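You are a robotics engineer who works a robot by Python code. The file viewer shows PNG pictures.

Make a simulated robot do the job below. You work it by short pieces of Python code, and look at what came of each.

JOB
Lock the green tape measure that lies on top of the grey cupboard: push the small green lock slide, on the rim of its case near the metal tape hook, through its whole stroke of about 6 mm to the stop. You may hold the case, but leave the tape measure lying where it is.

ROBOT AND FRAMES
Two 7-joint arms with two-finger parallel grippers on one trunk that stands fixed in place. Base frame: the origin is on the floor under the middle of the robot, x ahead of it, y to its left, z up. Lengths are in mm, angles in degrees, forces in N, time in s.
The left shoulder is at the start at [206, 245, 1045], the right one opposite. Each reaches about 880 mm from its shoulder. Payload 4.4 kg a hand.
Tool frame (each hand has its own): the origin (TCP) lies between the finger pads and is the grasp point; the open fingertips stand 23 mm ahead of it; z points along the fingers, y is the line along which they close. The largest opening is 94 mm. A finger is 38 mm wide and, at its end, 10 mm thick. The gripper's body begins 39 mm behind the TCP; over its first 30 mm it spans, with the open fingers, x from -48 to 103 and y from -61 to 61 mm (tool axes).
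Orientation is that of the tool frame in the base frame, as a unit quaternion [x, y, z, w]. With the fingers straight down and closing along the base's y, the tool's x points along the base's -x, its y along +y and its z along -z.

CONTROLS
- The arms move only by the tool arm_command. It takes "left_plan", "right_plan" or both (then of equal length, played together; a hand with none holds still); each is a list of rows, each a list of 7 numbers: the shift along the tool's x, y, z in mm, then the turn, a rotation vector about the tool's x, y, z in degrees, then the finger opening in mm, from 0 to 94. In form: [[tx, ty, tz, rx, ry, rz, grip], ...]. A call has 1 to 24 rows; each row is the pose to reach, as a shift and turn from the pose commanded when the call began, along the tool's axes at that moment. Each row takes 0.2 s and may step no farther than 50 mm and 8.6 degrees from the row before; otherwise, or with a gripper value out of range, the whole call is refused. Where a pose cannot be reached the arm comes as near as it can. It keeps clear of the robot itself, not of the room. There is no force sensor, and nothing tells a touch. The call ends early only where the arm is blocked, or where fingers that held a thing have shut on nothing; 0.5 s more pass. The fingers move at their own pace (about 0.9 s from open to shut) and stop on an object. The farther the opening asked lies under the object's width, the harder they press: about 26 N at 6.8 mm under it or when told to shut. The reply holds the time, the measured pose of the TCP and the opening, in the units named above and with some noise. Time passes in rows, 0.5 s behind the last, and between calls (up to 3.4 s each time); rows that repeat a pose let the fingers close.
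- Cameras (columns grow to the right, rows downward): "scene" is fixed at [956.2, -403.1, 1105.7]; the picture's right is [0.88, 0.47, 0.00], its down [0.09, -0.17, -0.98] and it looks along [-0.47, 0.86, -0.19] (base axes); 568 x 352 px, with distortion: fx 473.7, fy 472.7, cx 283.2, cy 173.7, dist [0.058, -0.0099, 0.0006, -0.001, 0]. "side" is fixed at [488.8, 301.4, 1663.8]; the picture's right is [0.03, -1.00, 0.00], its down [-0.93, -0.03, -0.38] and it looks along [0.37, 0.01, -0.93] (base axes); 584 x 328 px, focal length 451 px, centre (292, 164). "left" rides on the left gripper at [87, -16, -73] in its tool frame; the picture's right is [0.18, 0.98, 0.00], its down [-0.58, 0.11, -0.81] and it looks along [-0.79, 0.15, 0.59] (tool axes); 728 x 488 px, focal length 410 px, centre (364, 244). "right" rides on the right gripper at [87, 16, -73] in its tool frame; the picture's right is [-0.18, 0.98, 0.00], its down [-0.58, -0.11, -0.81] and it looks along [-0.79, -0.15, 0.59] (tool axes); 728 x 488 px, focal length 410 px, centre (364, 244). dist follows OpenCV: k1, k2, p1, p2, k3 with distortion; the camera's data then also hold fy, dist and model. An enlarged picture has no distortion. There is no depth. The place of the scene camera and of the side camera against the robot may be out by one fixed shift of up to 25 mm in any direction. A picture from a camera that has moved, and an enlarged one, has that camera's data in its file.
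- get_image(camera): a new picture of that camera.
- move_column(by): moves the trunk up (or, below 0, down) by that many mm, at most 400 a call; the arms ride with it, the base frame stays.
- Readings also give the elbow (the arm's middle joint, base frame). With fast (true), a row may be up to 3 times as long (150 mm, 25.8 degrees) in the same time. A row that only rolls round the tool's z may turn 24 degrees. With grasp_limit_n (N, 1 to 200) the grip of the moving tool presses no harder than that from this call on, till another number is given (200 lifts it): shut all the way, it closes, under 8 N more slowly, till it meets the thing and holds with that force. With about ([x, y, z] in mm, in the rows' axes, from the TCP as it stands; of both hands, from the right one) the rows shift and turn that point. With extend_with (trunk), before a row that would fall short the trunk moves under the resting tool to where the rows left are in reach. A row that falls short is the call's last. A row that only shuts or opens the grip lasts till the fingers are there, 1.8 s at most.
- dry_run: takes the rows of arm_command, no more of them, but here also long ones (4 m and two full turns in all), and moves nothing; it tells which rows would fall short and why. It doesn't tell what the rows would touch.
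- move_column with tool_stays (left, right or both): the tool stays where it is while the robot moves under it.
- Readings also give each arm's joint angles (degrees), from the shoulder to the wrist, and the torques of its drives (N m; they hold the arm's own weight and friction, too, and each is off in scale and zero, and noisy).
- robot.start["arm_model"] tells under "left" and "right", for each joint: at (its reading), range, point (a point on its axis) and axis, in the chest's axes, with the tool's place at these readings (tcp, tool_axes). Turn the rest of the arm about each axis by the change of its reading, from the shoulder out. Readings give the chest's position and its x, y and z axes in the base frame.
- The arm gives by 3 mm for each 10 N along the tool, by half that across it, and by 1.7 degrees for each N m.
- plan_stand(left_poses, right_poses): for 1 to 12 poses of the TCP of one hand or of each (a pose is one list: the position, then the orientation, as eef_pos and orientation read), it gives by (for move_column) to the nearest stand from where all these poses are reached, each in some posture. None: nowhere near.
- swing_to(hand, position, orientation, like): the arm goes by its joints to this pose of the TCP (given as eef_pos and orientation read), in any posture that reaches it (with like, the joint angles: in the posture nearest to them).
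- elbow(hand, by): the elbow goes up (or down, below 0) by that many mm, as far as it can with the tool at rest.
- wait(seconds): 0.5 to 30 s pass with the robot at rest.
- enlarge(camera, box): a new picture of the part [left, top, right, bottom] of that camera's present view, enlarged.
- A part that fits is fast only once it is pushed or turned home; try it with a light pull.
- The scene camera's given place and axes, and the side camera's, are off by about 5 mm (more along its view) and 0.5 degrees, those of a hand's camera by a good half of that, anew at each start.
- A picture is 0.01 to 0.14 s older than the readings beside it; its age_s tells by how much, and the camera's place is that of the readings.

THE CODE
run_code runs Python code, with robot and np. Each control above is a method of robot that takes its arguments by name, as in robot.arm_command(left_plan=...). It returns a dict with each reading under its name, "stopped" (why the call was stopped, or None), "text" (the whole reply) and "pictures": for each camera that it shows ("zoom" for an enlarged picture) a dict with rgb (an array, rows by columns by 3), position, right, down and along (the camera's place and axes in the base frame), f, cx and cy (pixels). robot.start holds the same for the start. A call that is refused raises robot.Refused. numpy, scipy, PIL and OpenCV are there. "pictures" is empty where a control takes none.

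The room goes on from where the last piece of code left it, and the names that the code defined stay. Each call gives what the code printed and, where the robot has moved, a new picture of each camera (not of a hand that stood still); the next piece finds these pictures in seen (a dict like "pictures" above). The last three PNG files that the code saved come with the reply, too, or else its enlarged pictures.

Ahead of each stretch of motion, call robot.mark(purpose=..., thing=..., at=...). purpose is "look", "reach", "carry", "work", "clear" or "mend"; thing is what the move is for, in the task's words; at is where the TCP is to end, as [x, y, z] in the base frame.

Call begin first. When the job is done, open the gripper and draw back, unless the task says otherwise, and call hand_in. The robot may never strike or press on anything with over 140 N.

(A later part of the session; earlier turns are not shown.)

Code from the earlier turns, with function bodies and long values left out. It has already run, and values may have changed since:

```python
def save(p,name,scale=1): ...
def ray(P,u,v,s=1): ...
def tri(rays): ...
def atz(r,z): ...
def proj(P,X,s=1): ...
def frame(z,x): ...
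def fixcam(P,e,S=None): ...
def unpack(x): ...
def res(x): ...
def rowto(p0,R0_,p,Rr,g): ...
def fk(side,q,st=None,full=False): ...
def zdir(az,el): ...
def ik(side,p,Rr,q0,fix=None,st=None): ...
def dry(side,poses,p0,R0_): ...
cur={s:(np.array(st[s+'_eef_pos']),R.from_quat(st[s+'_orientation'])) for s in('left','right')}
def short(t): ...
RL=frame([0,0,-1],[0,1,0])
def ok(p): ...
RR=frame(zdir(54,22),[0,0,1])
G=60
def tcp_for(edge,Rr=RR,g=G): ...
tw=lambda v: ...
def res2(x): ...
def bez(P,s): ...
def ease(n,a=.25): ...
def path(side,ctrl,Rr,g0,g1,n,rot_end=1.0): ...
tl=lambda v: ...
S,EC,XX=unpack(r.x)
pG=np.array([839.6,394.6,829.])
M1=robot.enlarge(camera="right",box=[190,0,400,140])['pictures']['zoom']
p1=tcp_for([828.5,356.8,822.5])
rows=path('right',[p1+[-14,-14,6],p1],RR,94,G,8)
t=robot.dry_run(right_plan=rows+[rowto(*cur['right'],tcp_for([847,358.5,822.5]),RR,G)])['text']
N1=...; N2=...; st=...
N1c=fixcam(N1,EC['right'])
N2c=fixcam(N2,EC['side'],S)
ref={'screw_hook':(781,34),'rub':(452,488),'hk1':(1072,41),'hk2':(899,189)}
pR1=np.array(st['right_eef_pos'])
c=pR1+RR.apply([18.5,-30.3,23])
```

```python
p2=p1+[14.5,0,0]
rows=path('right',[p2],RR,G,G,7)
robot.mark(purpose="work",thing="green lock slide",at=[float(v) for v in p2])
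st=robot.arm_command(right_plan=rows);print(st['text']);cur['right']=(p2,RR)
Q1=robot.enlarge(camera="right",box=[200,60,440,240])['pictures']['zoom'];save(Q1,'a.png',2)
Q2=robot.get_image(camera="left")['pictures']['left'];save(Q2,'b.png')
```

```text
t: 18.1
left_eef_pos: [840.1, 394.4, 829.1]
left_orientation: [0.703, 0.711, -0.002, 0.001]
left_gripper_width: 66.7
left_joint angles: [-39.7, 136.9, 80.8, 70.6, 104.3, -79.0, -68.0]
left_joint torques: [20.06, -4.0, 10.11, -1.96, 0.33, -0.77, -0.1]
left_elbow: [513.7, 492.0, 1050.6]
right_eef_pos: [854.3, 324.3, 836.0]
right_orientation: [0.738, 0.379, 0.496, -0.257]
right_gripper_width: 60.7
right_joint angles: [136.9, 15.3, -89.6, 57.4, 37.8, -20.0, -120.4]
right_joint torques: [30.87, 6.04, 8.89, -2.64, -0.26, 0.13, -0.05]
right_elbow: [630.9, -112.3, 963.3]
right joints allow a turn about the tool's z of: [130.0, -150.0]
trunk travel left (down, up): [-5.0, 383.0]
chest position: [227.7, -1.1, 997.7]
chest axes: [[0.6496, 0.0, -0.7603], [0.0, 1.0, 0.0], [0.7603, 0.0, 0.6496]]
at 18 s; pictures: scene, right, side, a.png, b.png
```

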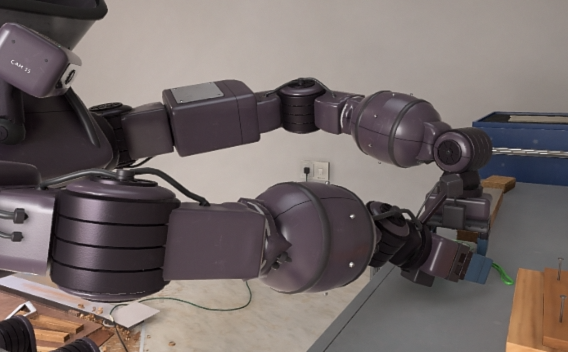

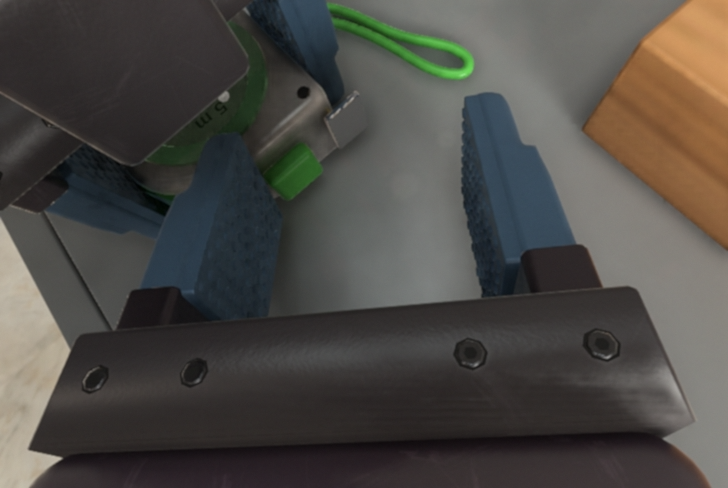

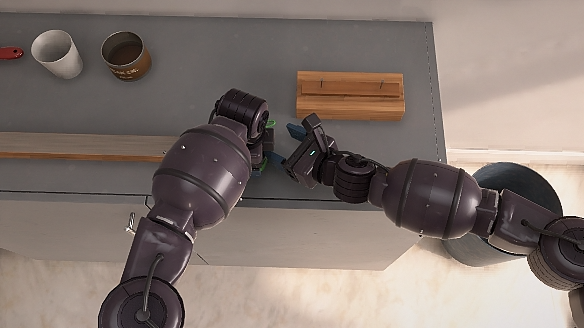

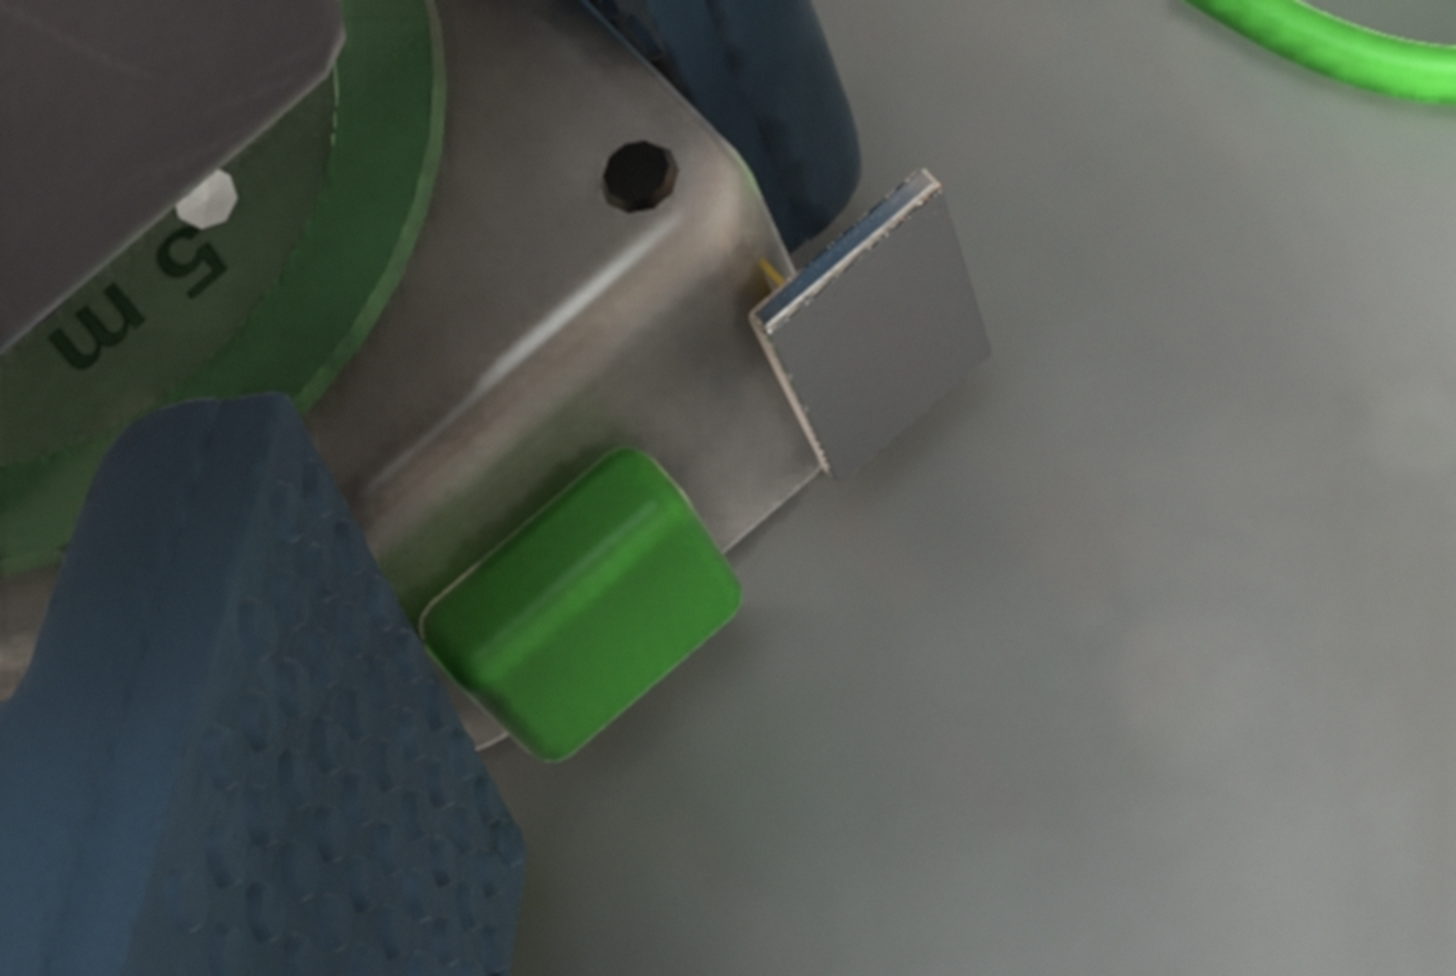

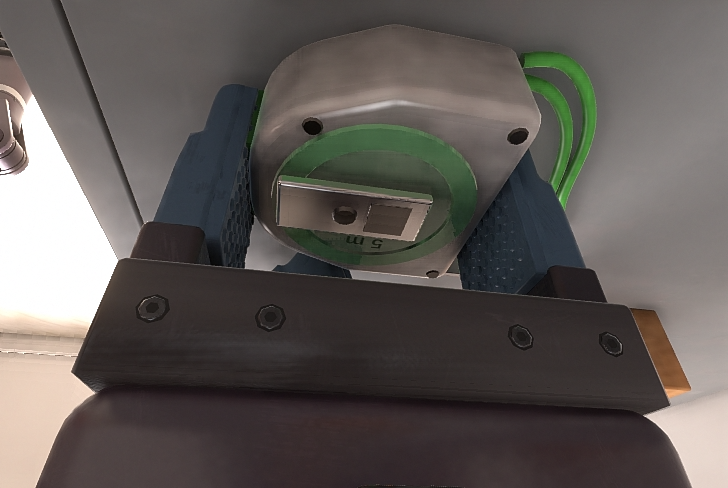

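```python
import cv2
def slide_fit(P,ref,s,seed,par0=None):
    Pc=fixcam(P,EC['right'])
    off=np.mean([atz(ray(Pc,*uv,s),XX[n][2])-XX[n] for n,uv in ref.items()],axis=0)
    print(' offs',[np.round(atz(ray(Pc,*uv,s),XX[n][2])-XX[n],2)[:2].tolist() for n,uv in ref.items()])
    Pc['position']=Pc['position']-off
    return Pc
refN={'screw_hook':(781,34),'hk1':(1072,41),'hk2':(899,189)}
refQ={'screw_hook':(639,174),'hk1':(933,177),'hk2':(758,324)}
Nc=slide_fit(N1,refN,2,None);Qc=slide_fit(Q1,refQ,2,None)
for a,b,z in [((697,375),(628,448),823.4),((487,553),(420,626),823.4),((805,528),(742,597),807),((617,697),(555,762),807)]:
    A_=atz(ray(Nc,*a,2),z);B_=atz(ray(Qc,*b,2),z);print(A_,B_,np.round(B_-A_,2).tolist())
```

```text
offs [[-1.92, 2.35], [-1.97, 2.44], [-1.89, 2.46]]
 offs [[-0.37, 0.79], [-0.4, 0.94], [-0.29, 1.03]]
[851.4 361.7 823.4] [856.8 361.7 823.4] [5.48, 0.02, 0.0]
[834.9 361.8 823.4] [840.4 361.6 823.4] [5.49, -0.16, 0.0]
[851.9 358.2 807. ] [857.2 358.  807. ] [5.27, -0.18, 0.0]
[835.1 357.7 807. ] [840.6 357.6 807. ] [5.44, -0.1, 0.0]
at 18 s; pictures: none, as the robot has not moved
```

```python
p3=p2+[2.5,0,0]
rows=path('right',[p3],RR,G,G,2)
robot.mark(purpose="work",thing="green lock slide",at=[float(v) for v in p3])
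st=robot.arm_command(right_plan=rows);print(st['text']);cur['right']=(p3,RR)
U1=robot.enlarge(camera="right",box=[200,60,440,240])['pictures']['zoom'];save(U1,'a.png',2)
```

```text
t: 18.6
left_eef_pos: [840.3, 394.7, 829.1]
left_orientation: [0.702, 0.712, -0.001, 0.0]
left_gripper_width: 66.7
left_joint angles: [-39.7, 136.9, 80.8, 70.5, 104.3, -79.0, -67.9]
left_joint torques: [19.68, -3.53, 10.22, -1.58, 0.53, -0.95, -0.21]
left_elbow: [513.7, 492.0, 1050.6]
right_eef_pos: [854.7, 324.5, 835.6]
right_orientation: [0.737, 0.38, 0.496, -0.258]
right_gripper_width: 61.2
right_joint angles: [137.1, 15.1, -89.9, 56.9, 38.4, -19.4, -120.7]
right_joint torques: [30.43, 6.57, 8.38, -2.97, -0.22, -0.11, -0.11]
right_elbow: [630.9, -110.0, 963.3]
right joints allow a turn about the tool's z of: [120.0, -150.0]
trunk travel left (down, up): [-5.0, 383.0]
chest position: [227.7, -1.0, 997.8]
chest axes: [[0.6496, -0.0001, -0.7602], [0.0, 1.0, -0.0001], [0.7602, 0.0, 0.6496]]
at 19 s; pictures: scene, side, a.png
```

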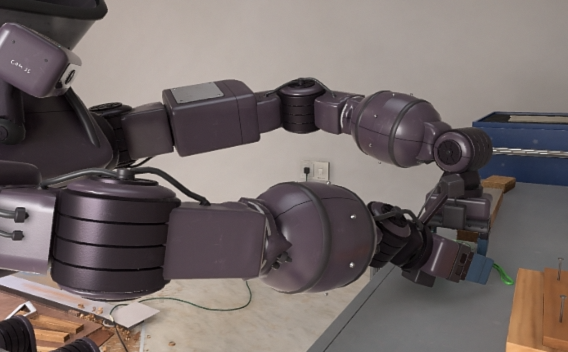

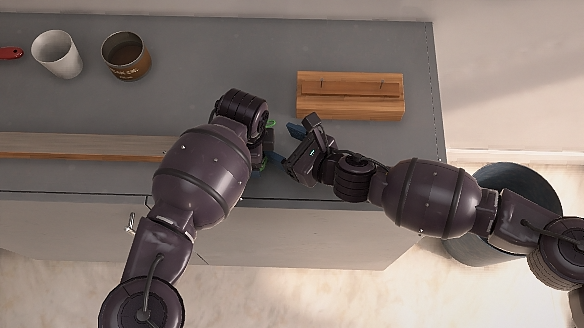

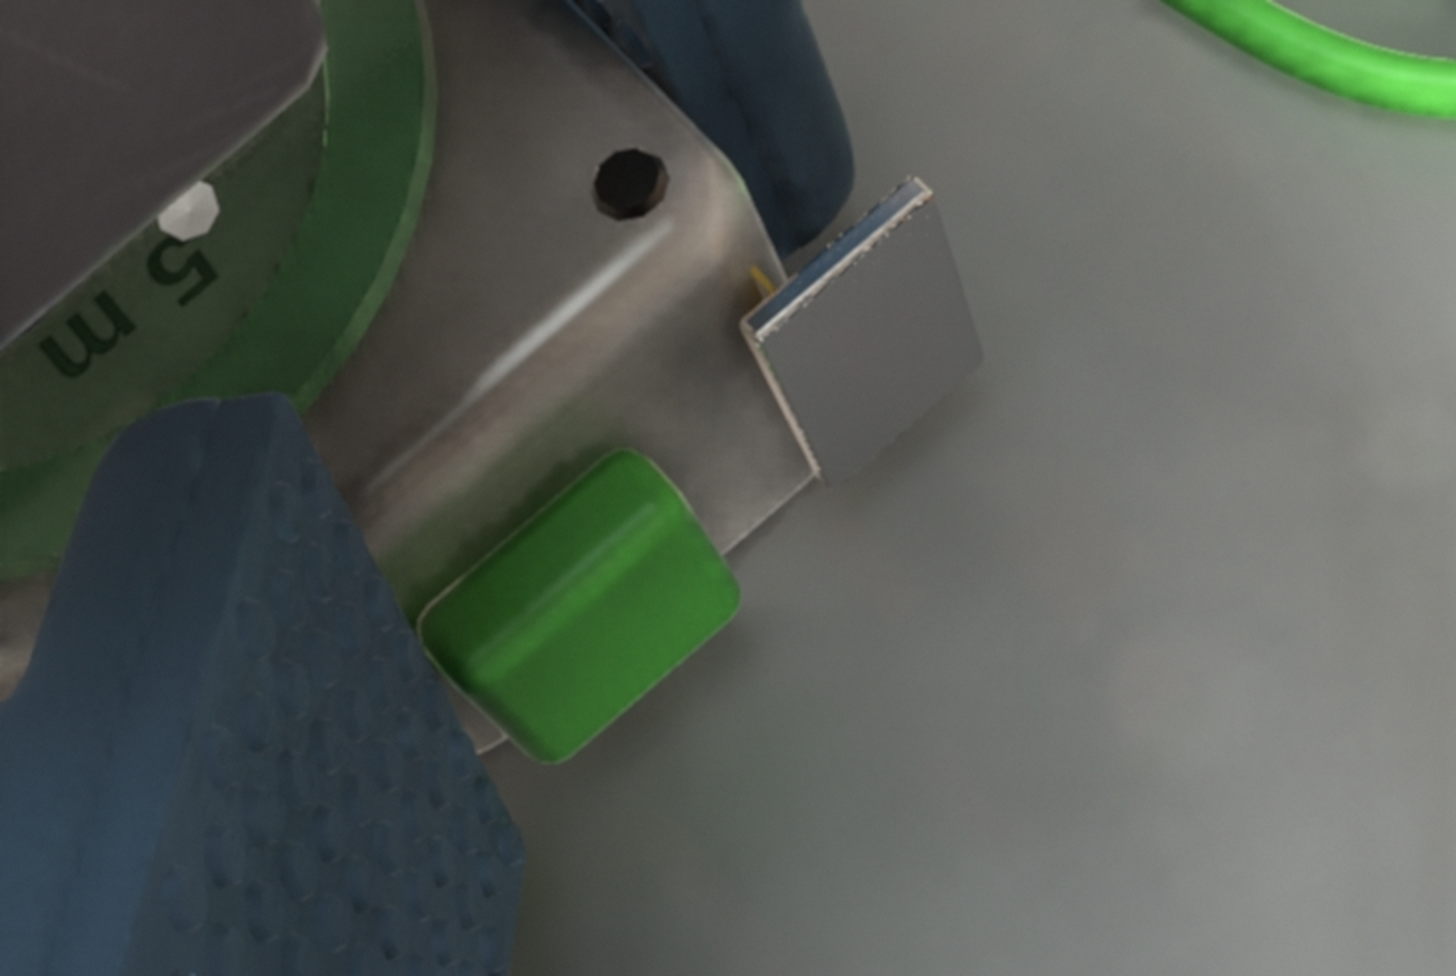

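```python
refU={'screw_hook':(629,182),'hk1':(924,184),'hk2':(749,332)}
Uc=slide_fit(U1,refU,2,None)
for a,b,z in [((697,375),(626,449),823.4),((487,553),(418,628),823.4),((805,528),(740,598),807),((617,697),(553,764),807)]:
    A_=atz(ray(Nc,*a,2),z);B_=atz(ray(Uc,*b,2),z);print(A_,B_,np.round(B_-A_,2).tolist())
```

```text
offs [[0.62, 1.4], [0.58, 1.75], [0.77, 1.72]]
[851.4 361.7 823.4] [857.6 361.7 823.4] [6.2, 0.02, 0.0]
[834.9 361.8 823.4] [841.2 361.5 823.4] [6.32, -0.29, 0.0]
[851.9 358.2 807. ] [857.9 358.1 807. ] [6.02, -0.03, 0.0]
[835.1 357.7 807. ] [841.4 357.6 807. ] [6.27, -0.09, 0.0]
at 19 s; pictures: none, as the robot has not moved
```

```python
p4=p3+[1.5,0,0]
rows=path('right',[p4],RR,G,G,2)
robot.mark(purpose="work",thing="green lock slide",at=[float(v) for v in p4])
st=robot.arm_command(right_plan=rows);print(st['text']);cur['right']=(p4,RR)
V1=robot.enlarge(camera="right",box=[200,60,440,240])['pictures']['zoom'];save(V1,'a.png',2)
def shift(Pa,Pb,box):
    l,t,r_,b=[v//2 for v in box]
    ga=cv2.cvtColor(Pa['rgb'],cv2.COLOR_RGB2BGR)[...,0].astype(np.float32);gb=cv2.cvtColor(Pb['rgb'],cv2.COLOR_RGB2BGR)[...,0].astype(np.float32)
    w=np.array([[1,0,l],[0,1,t]],np.float32)
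    _,w=cv2.findTransformECC(ga[t:b,l:r_],gb,w,cv2.MOTION_TRANSLATION)
    return np.round((w[:,2]-[l,t])*2,2).tolist()
print('slide',shift(U1,V1,(500,430,715,780)),'screw',shift(U1,V1,(570,130,690,240)),'hook',shift(U1,V1,(730,270,850,400)))
```

```text
t: 19.2
left_eef_pos: [840.6, 394.6, 829.1]
left_orientation: [0.701, 0.713, -0.001, -0.001]
left_gripper_width: 66.7
left_joint angles: [-39.7, 136.9, 80.8, 70.5, 104.2, -79.0, -67.8]
left_joint torques: [19.81, -4.19, 9.7, -1.11, 0.59, -1.06, -0.2]
left_elbow: [513.7, 492.0, 1050.6]
right_eef_pos: [856.5, 324.3, 836.7]
right_orientation: [0.737, 0.381, 0.495, -0.258]
right_gripper_width: 61.1
right_joint angles: [137.3, 15.2, -90.3, 56.7, 39.1, -19.0, -121.1]
right_joint torques: [31.22, 7.64, 8.34, -4.76, -0.41, -0.28, -0.01]
right_elbow: [631.6, -109.2, 964.7]
right joints allow a turn about the tool's z of: [120.0, -150.0]
trunk travel left (down, up): [-5.0, 383.0]
chest position: [227.7, -1.1, 997.7]
chest axes: [[0.6495, 0.0, -0.7603], [0.0, 1.0, 0.0], [0.7603, 0.0, 0.6495]]
slide [-6.38, 1.91] screw [-6.77, 3.04] hook [-6.74, 2.42]
at 19 s; pictures: scene, side, a.png
```

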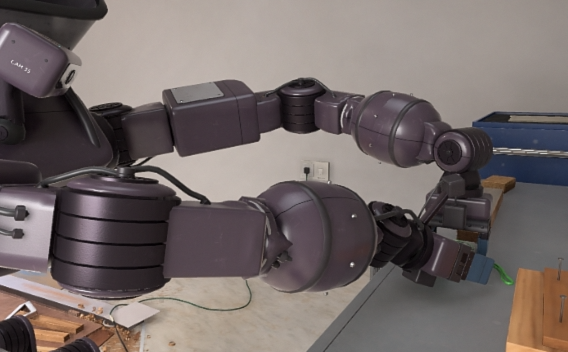

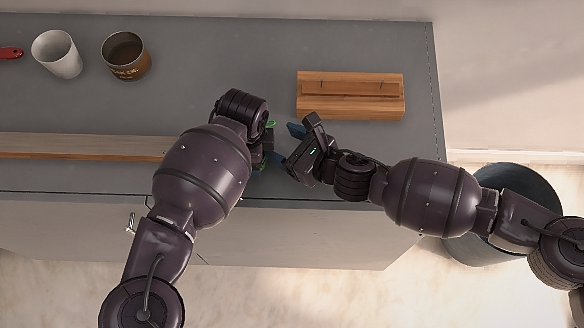

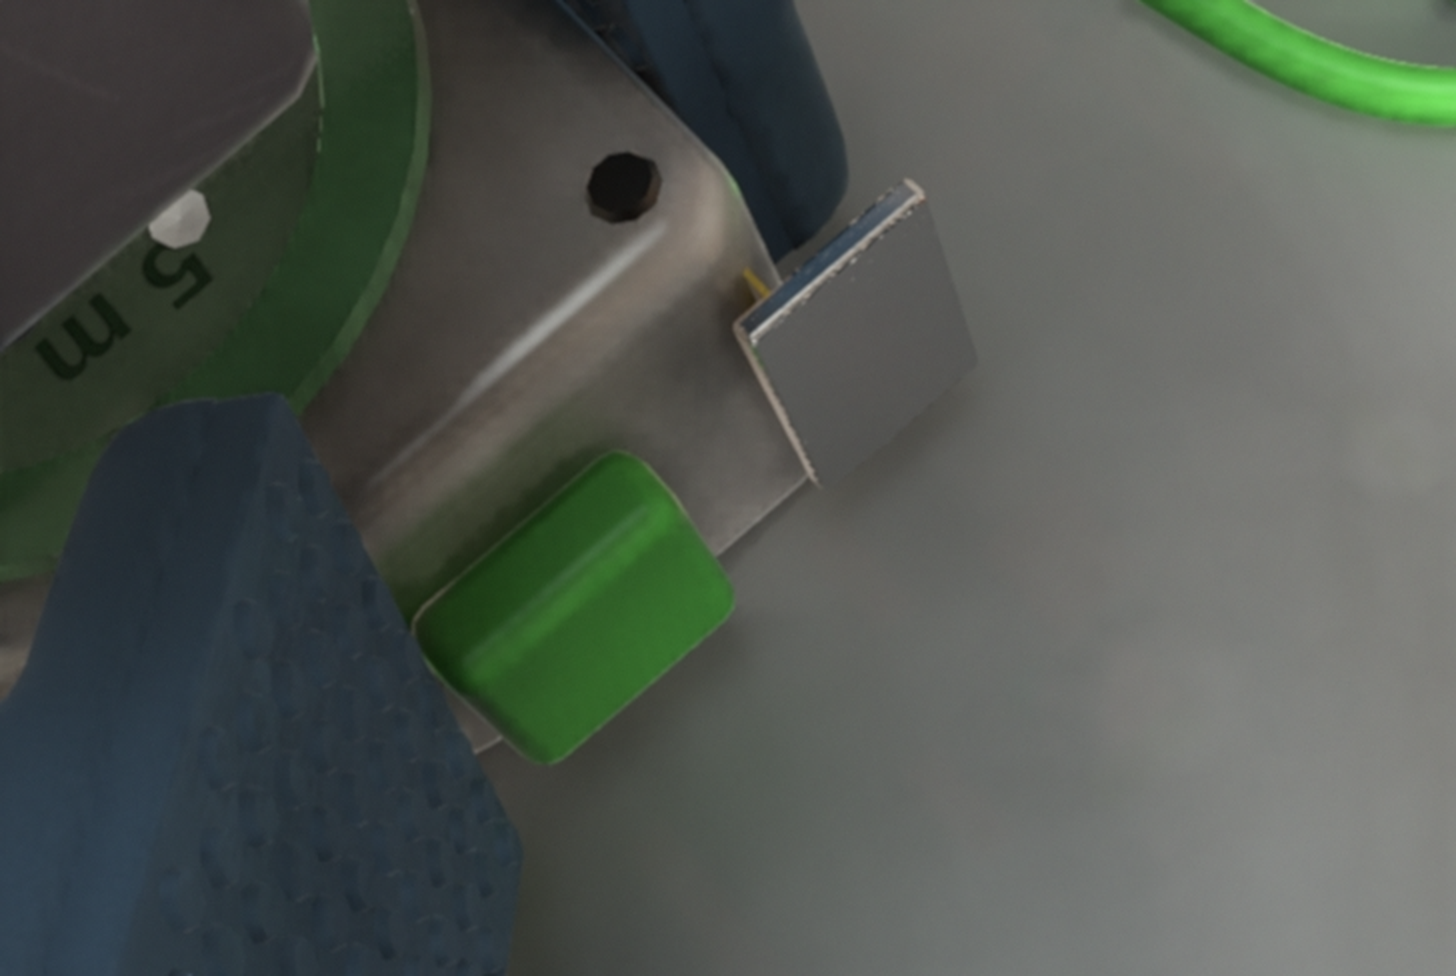

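```python
pB=np.array([808.6,270.7,889.4])
rows=path('right',[p4+[-22,-4,0],p4+[-38,-30,18],pB],RR,G,G,8)
for r_ in rows[5:]: r_[6]=94.
robot.mark(purpose="clear",thing="green lock slide",at=[float(v) for v in pB])
st=robot.arm_command(right_plan=rows);print(st['text']);cur['right']=(pB,RR)
W1=robot.enlarge(camera="right",box=[190,0,400,140])['pictures']['zoom'];save(W1,'a.png',2)
```

```text
t: 21.1
left_eef_pos: [839.4, 395.6, 828.3]
left_orientation: [0.705, 0.709, -0.002, 0.001]
left_gripper_width: 66.7
left_joint angles: [-39.6, 136.7, 80.8, 71.0, 104.2, -79.1, -68.1]
left_joint torques: [20.29, -4.18, 10.3, -3.25, -0.03, -0.19, 0.02]
left_elbow: [513.7, 492.0, 1050.6]
right_eef_pos: [806.8, 273.7, 890.0]
right_orientation: [0.739, 0.375, 0.499, -0.253]
right_gripper_width: 94.1
right_joint angles: [137.0, 27.7, -83.2, 81.5, 32.4, -33.5, -116.1]
right_joint torques: [28.98, 3.49, 10.54, 0.17, -0.41, 0.48, -0.1]
right_elbow: [651.5, -187.2, 983.2]
right joints allow a turn about the tool's z of: [180.0, -140.0]
trunk travel left (down, up): [-5.0, 383.0]
chest position: [227.8, -1.1, 997.4]
chest axes: [[0.6489, 0.0001, -0.7609], [0.0, 1.0, 0.0], [0.7609, 0.0, 0.6489]]
at 21 s; pictures: scene, right, side, a.png
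```

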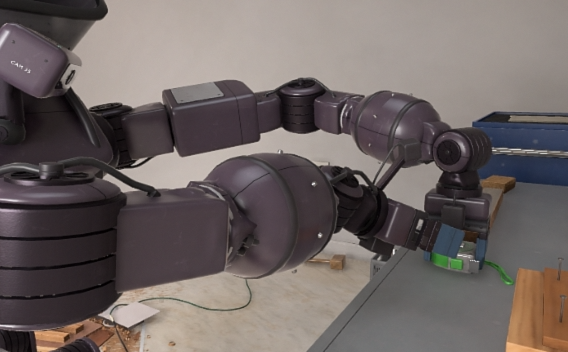

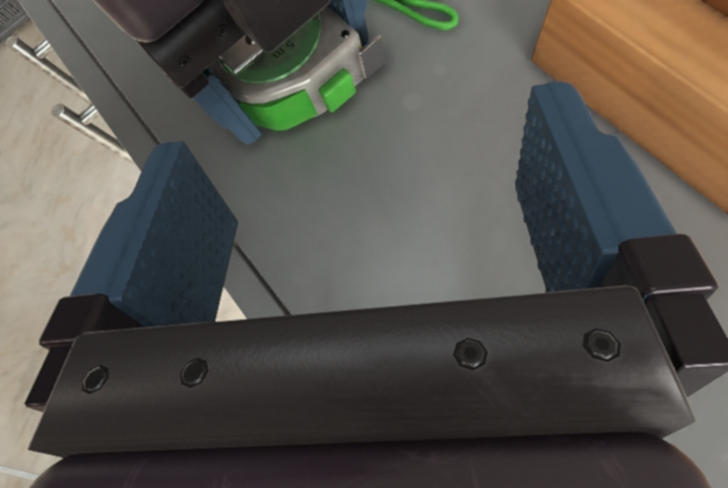

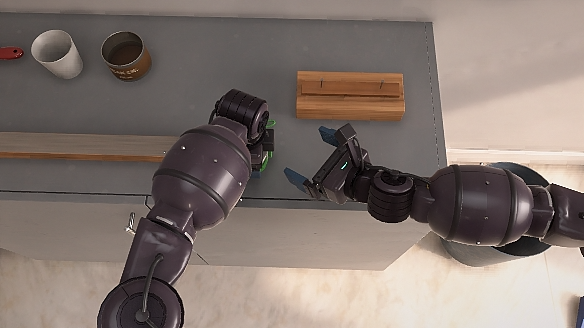

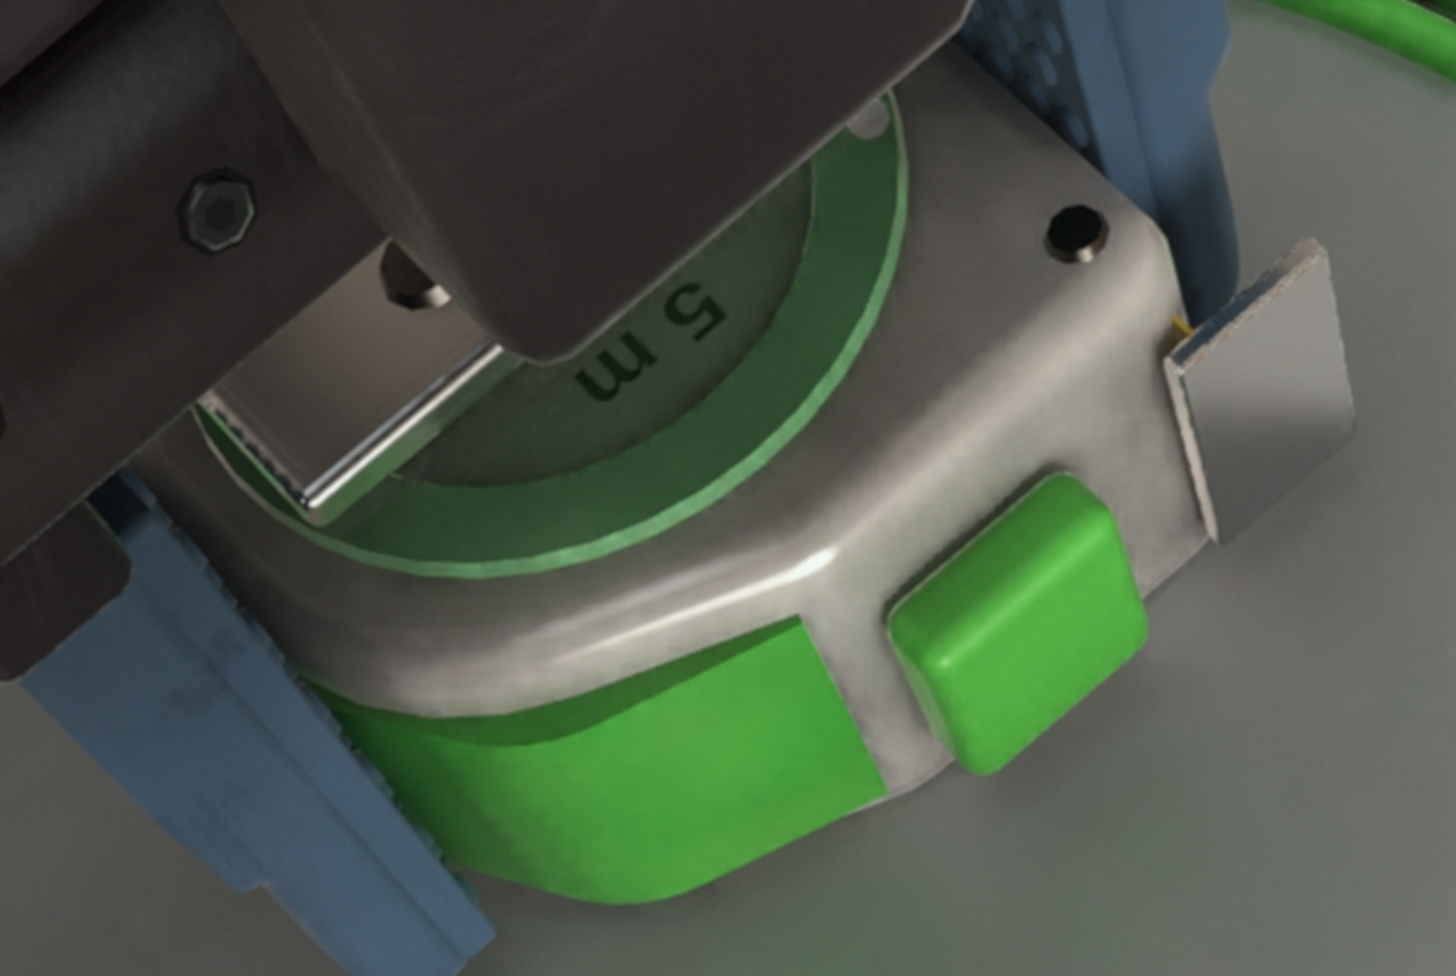

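```python
pU=pG+[-25,25,115]
rows=[[0,0,0,0,0,0,82.]]+path('left',[pG+[0,0,45],pG+[0,0,85],pU],RL,82,82,6)
for r_ in rows[4:]: r_[6]=94.
t=robot.dry_run(left_plan=rows)['text'];print(t)
if 'every row' in t:
    robot.mark(purpose="clear",thing="case of the green tape measure",at=[float(v) for v in pU])
    st=robot.arm_command(left_plan=rows);print(st['text'])
    Z1=robot.enlarge(camera="right",box=[190,0,400,140])['pictures']['zoom'];save(Z1,'a.png',2)
    Z2=robot.enlarge(camera="scene",box=[425,228,490,285])['pictures']['zoom'];save(Z2,'b.png',2.5)
```

```text
every row is in reach
t: 23.4
left_eef_pos: [813.5, 419.7, 944.8]
left_orientation: [0.706, 0.709, 0.0, 0.002]
left_gripper_width: 93.8
left_joint angles: [-29.8, 130.6, 85.0, 73.6, 103.7, -92.9, -68.8]
left_joint torques: [17.79, 0.12, 10.31, -2.73, -0.04, -0.13, 0.04]
left_elbow: [480.1, 515.1, 1078.5]
right_eef_pos: [807.8, 271.3, 889.1]
right_orientation: [0.739, 0.376, 0.498, -0.253]
right_gripper_width: 94.1
right_joint angles: [137.1, 27.8, -83.3, 81.5, 32.5, -33.4, -116.2]
right_joint torques: [29.57, 3.37, 11.26, 0.02, -0.42, 0.45, -0.05]
right_elbow: [651.5, -187.2, 983.2]
left joints allow a turn about the tool's z of: [100.0, -240.0]
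trunk travel left (down, up): [-5.0, 383.0]
chest position: [228.9, -1.4, 996.4]
chest axes: [[0.6483, 0.0, -0.7614], [0.0, 1.0, -0.0001], [0.7614, 0.0, 0.6483]]
at 23 s; pictures: scene, left, side, a.png, b.png
```

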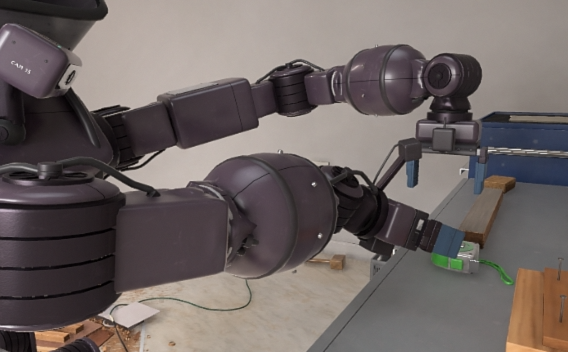

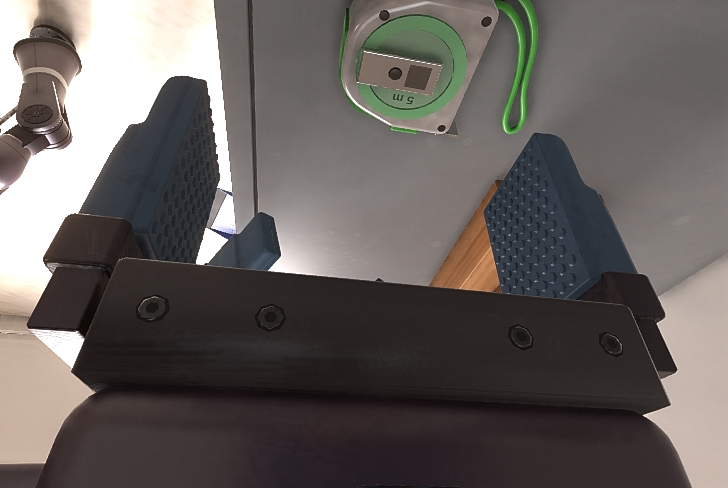

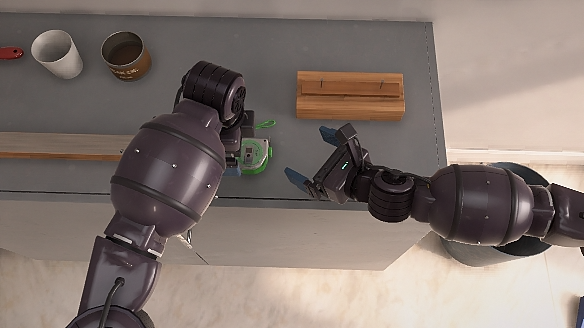

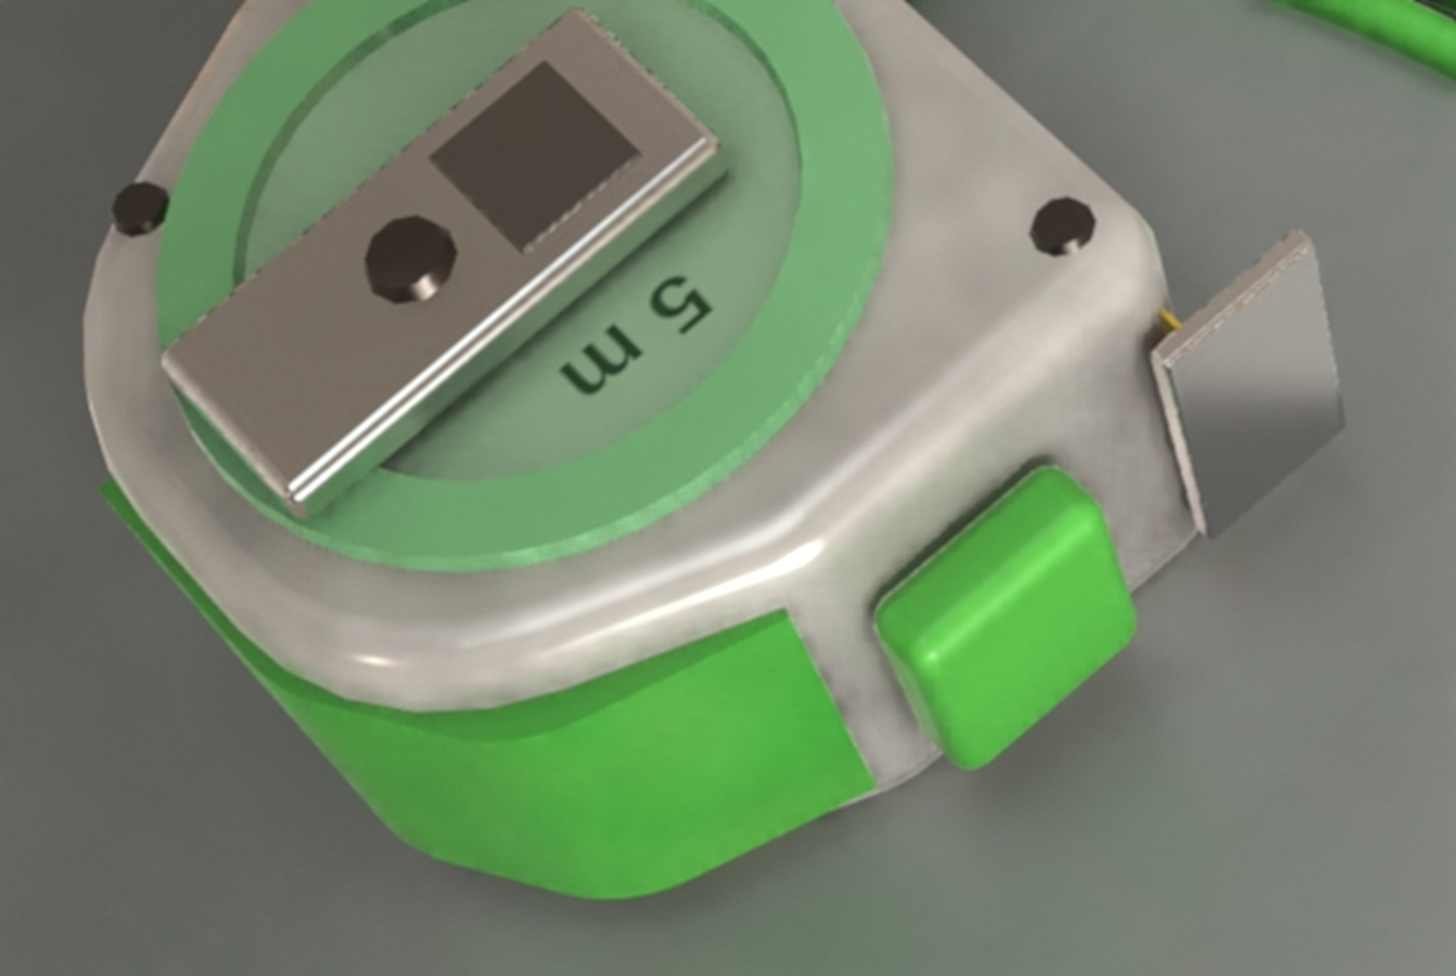

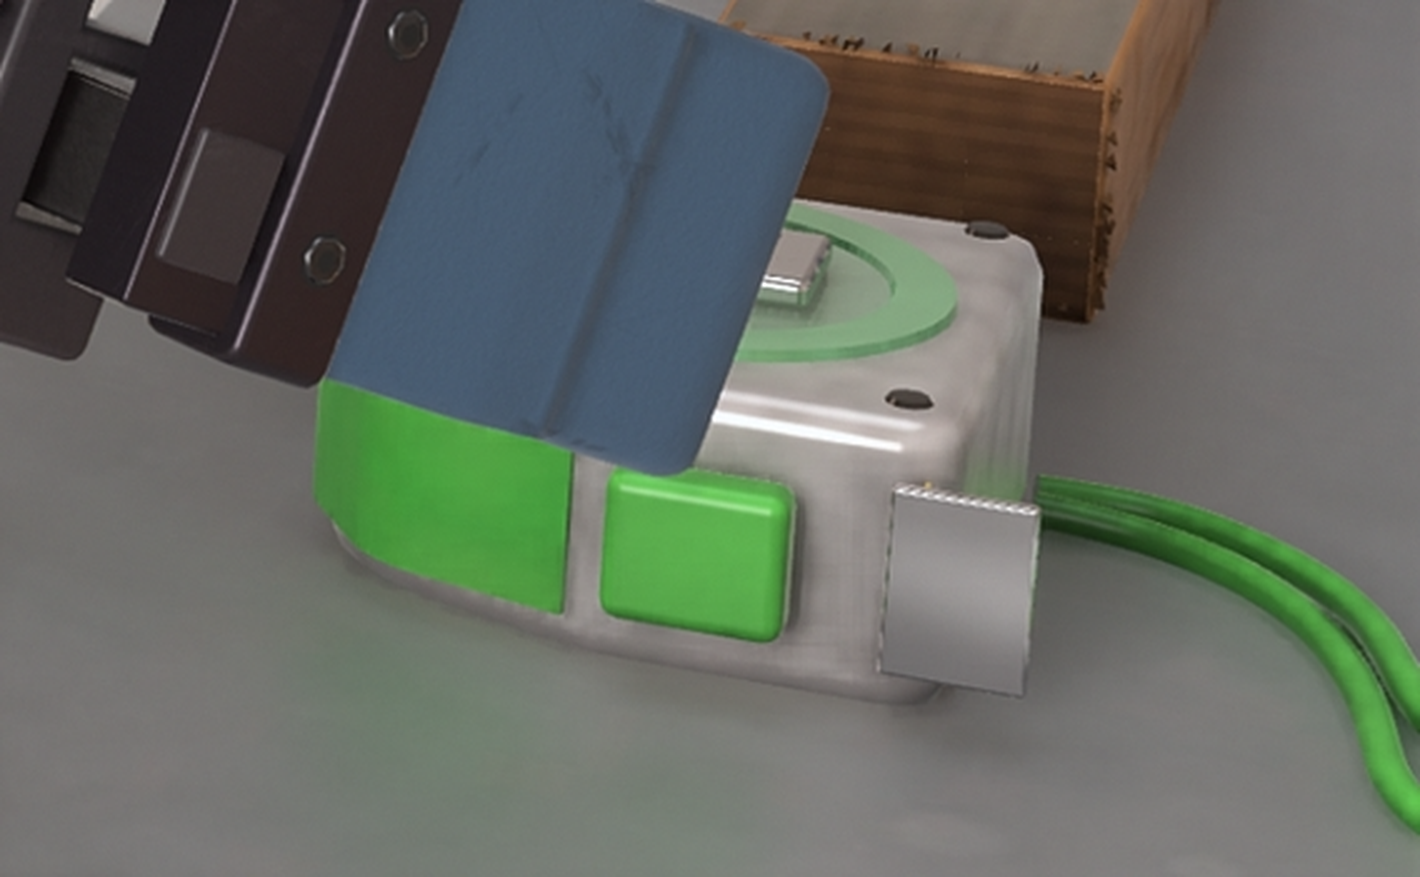

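Request:
hand_in()

```text
Handed in.
```

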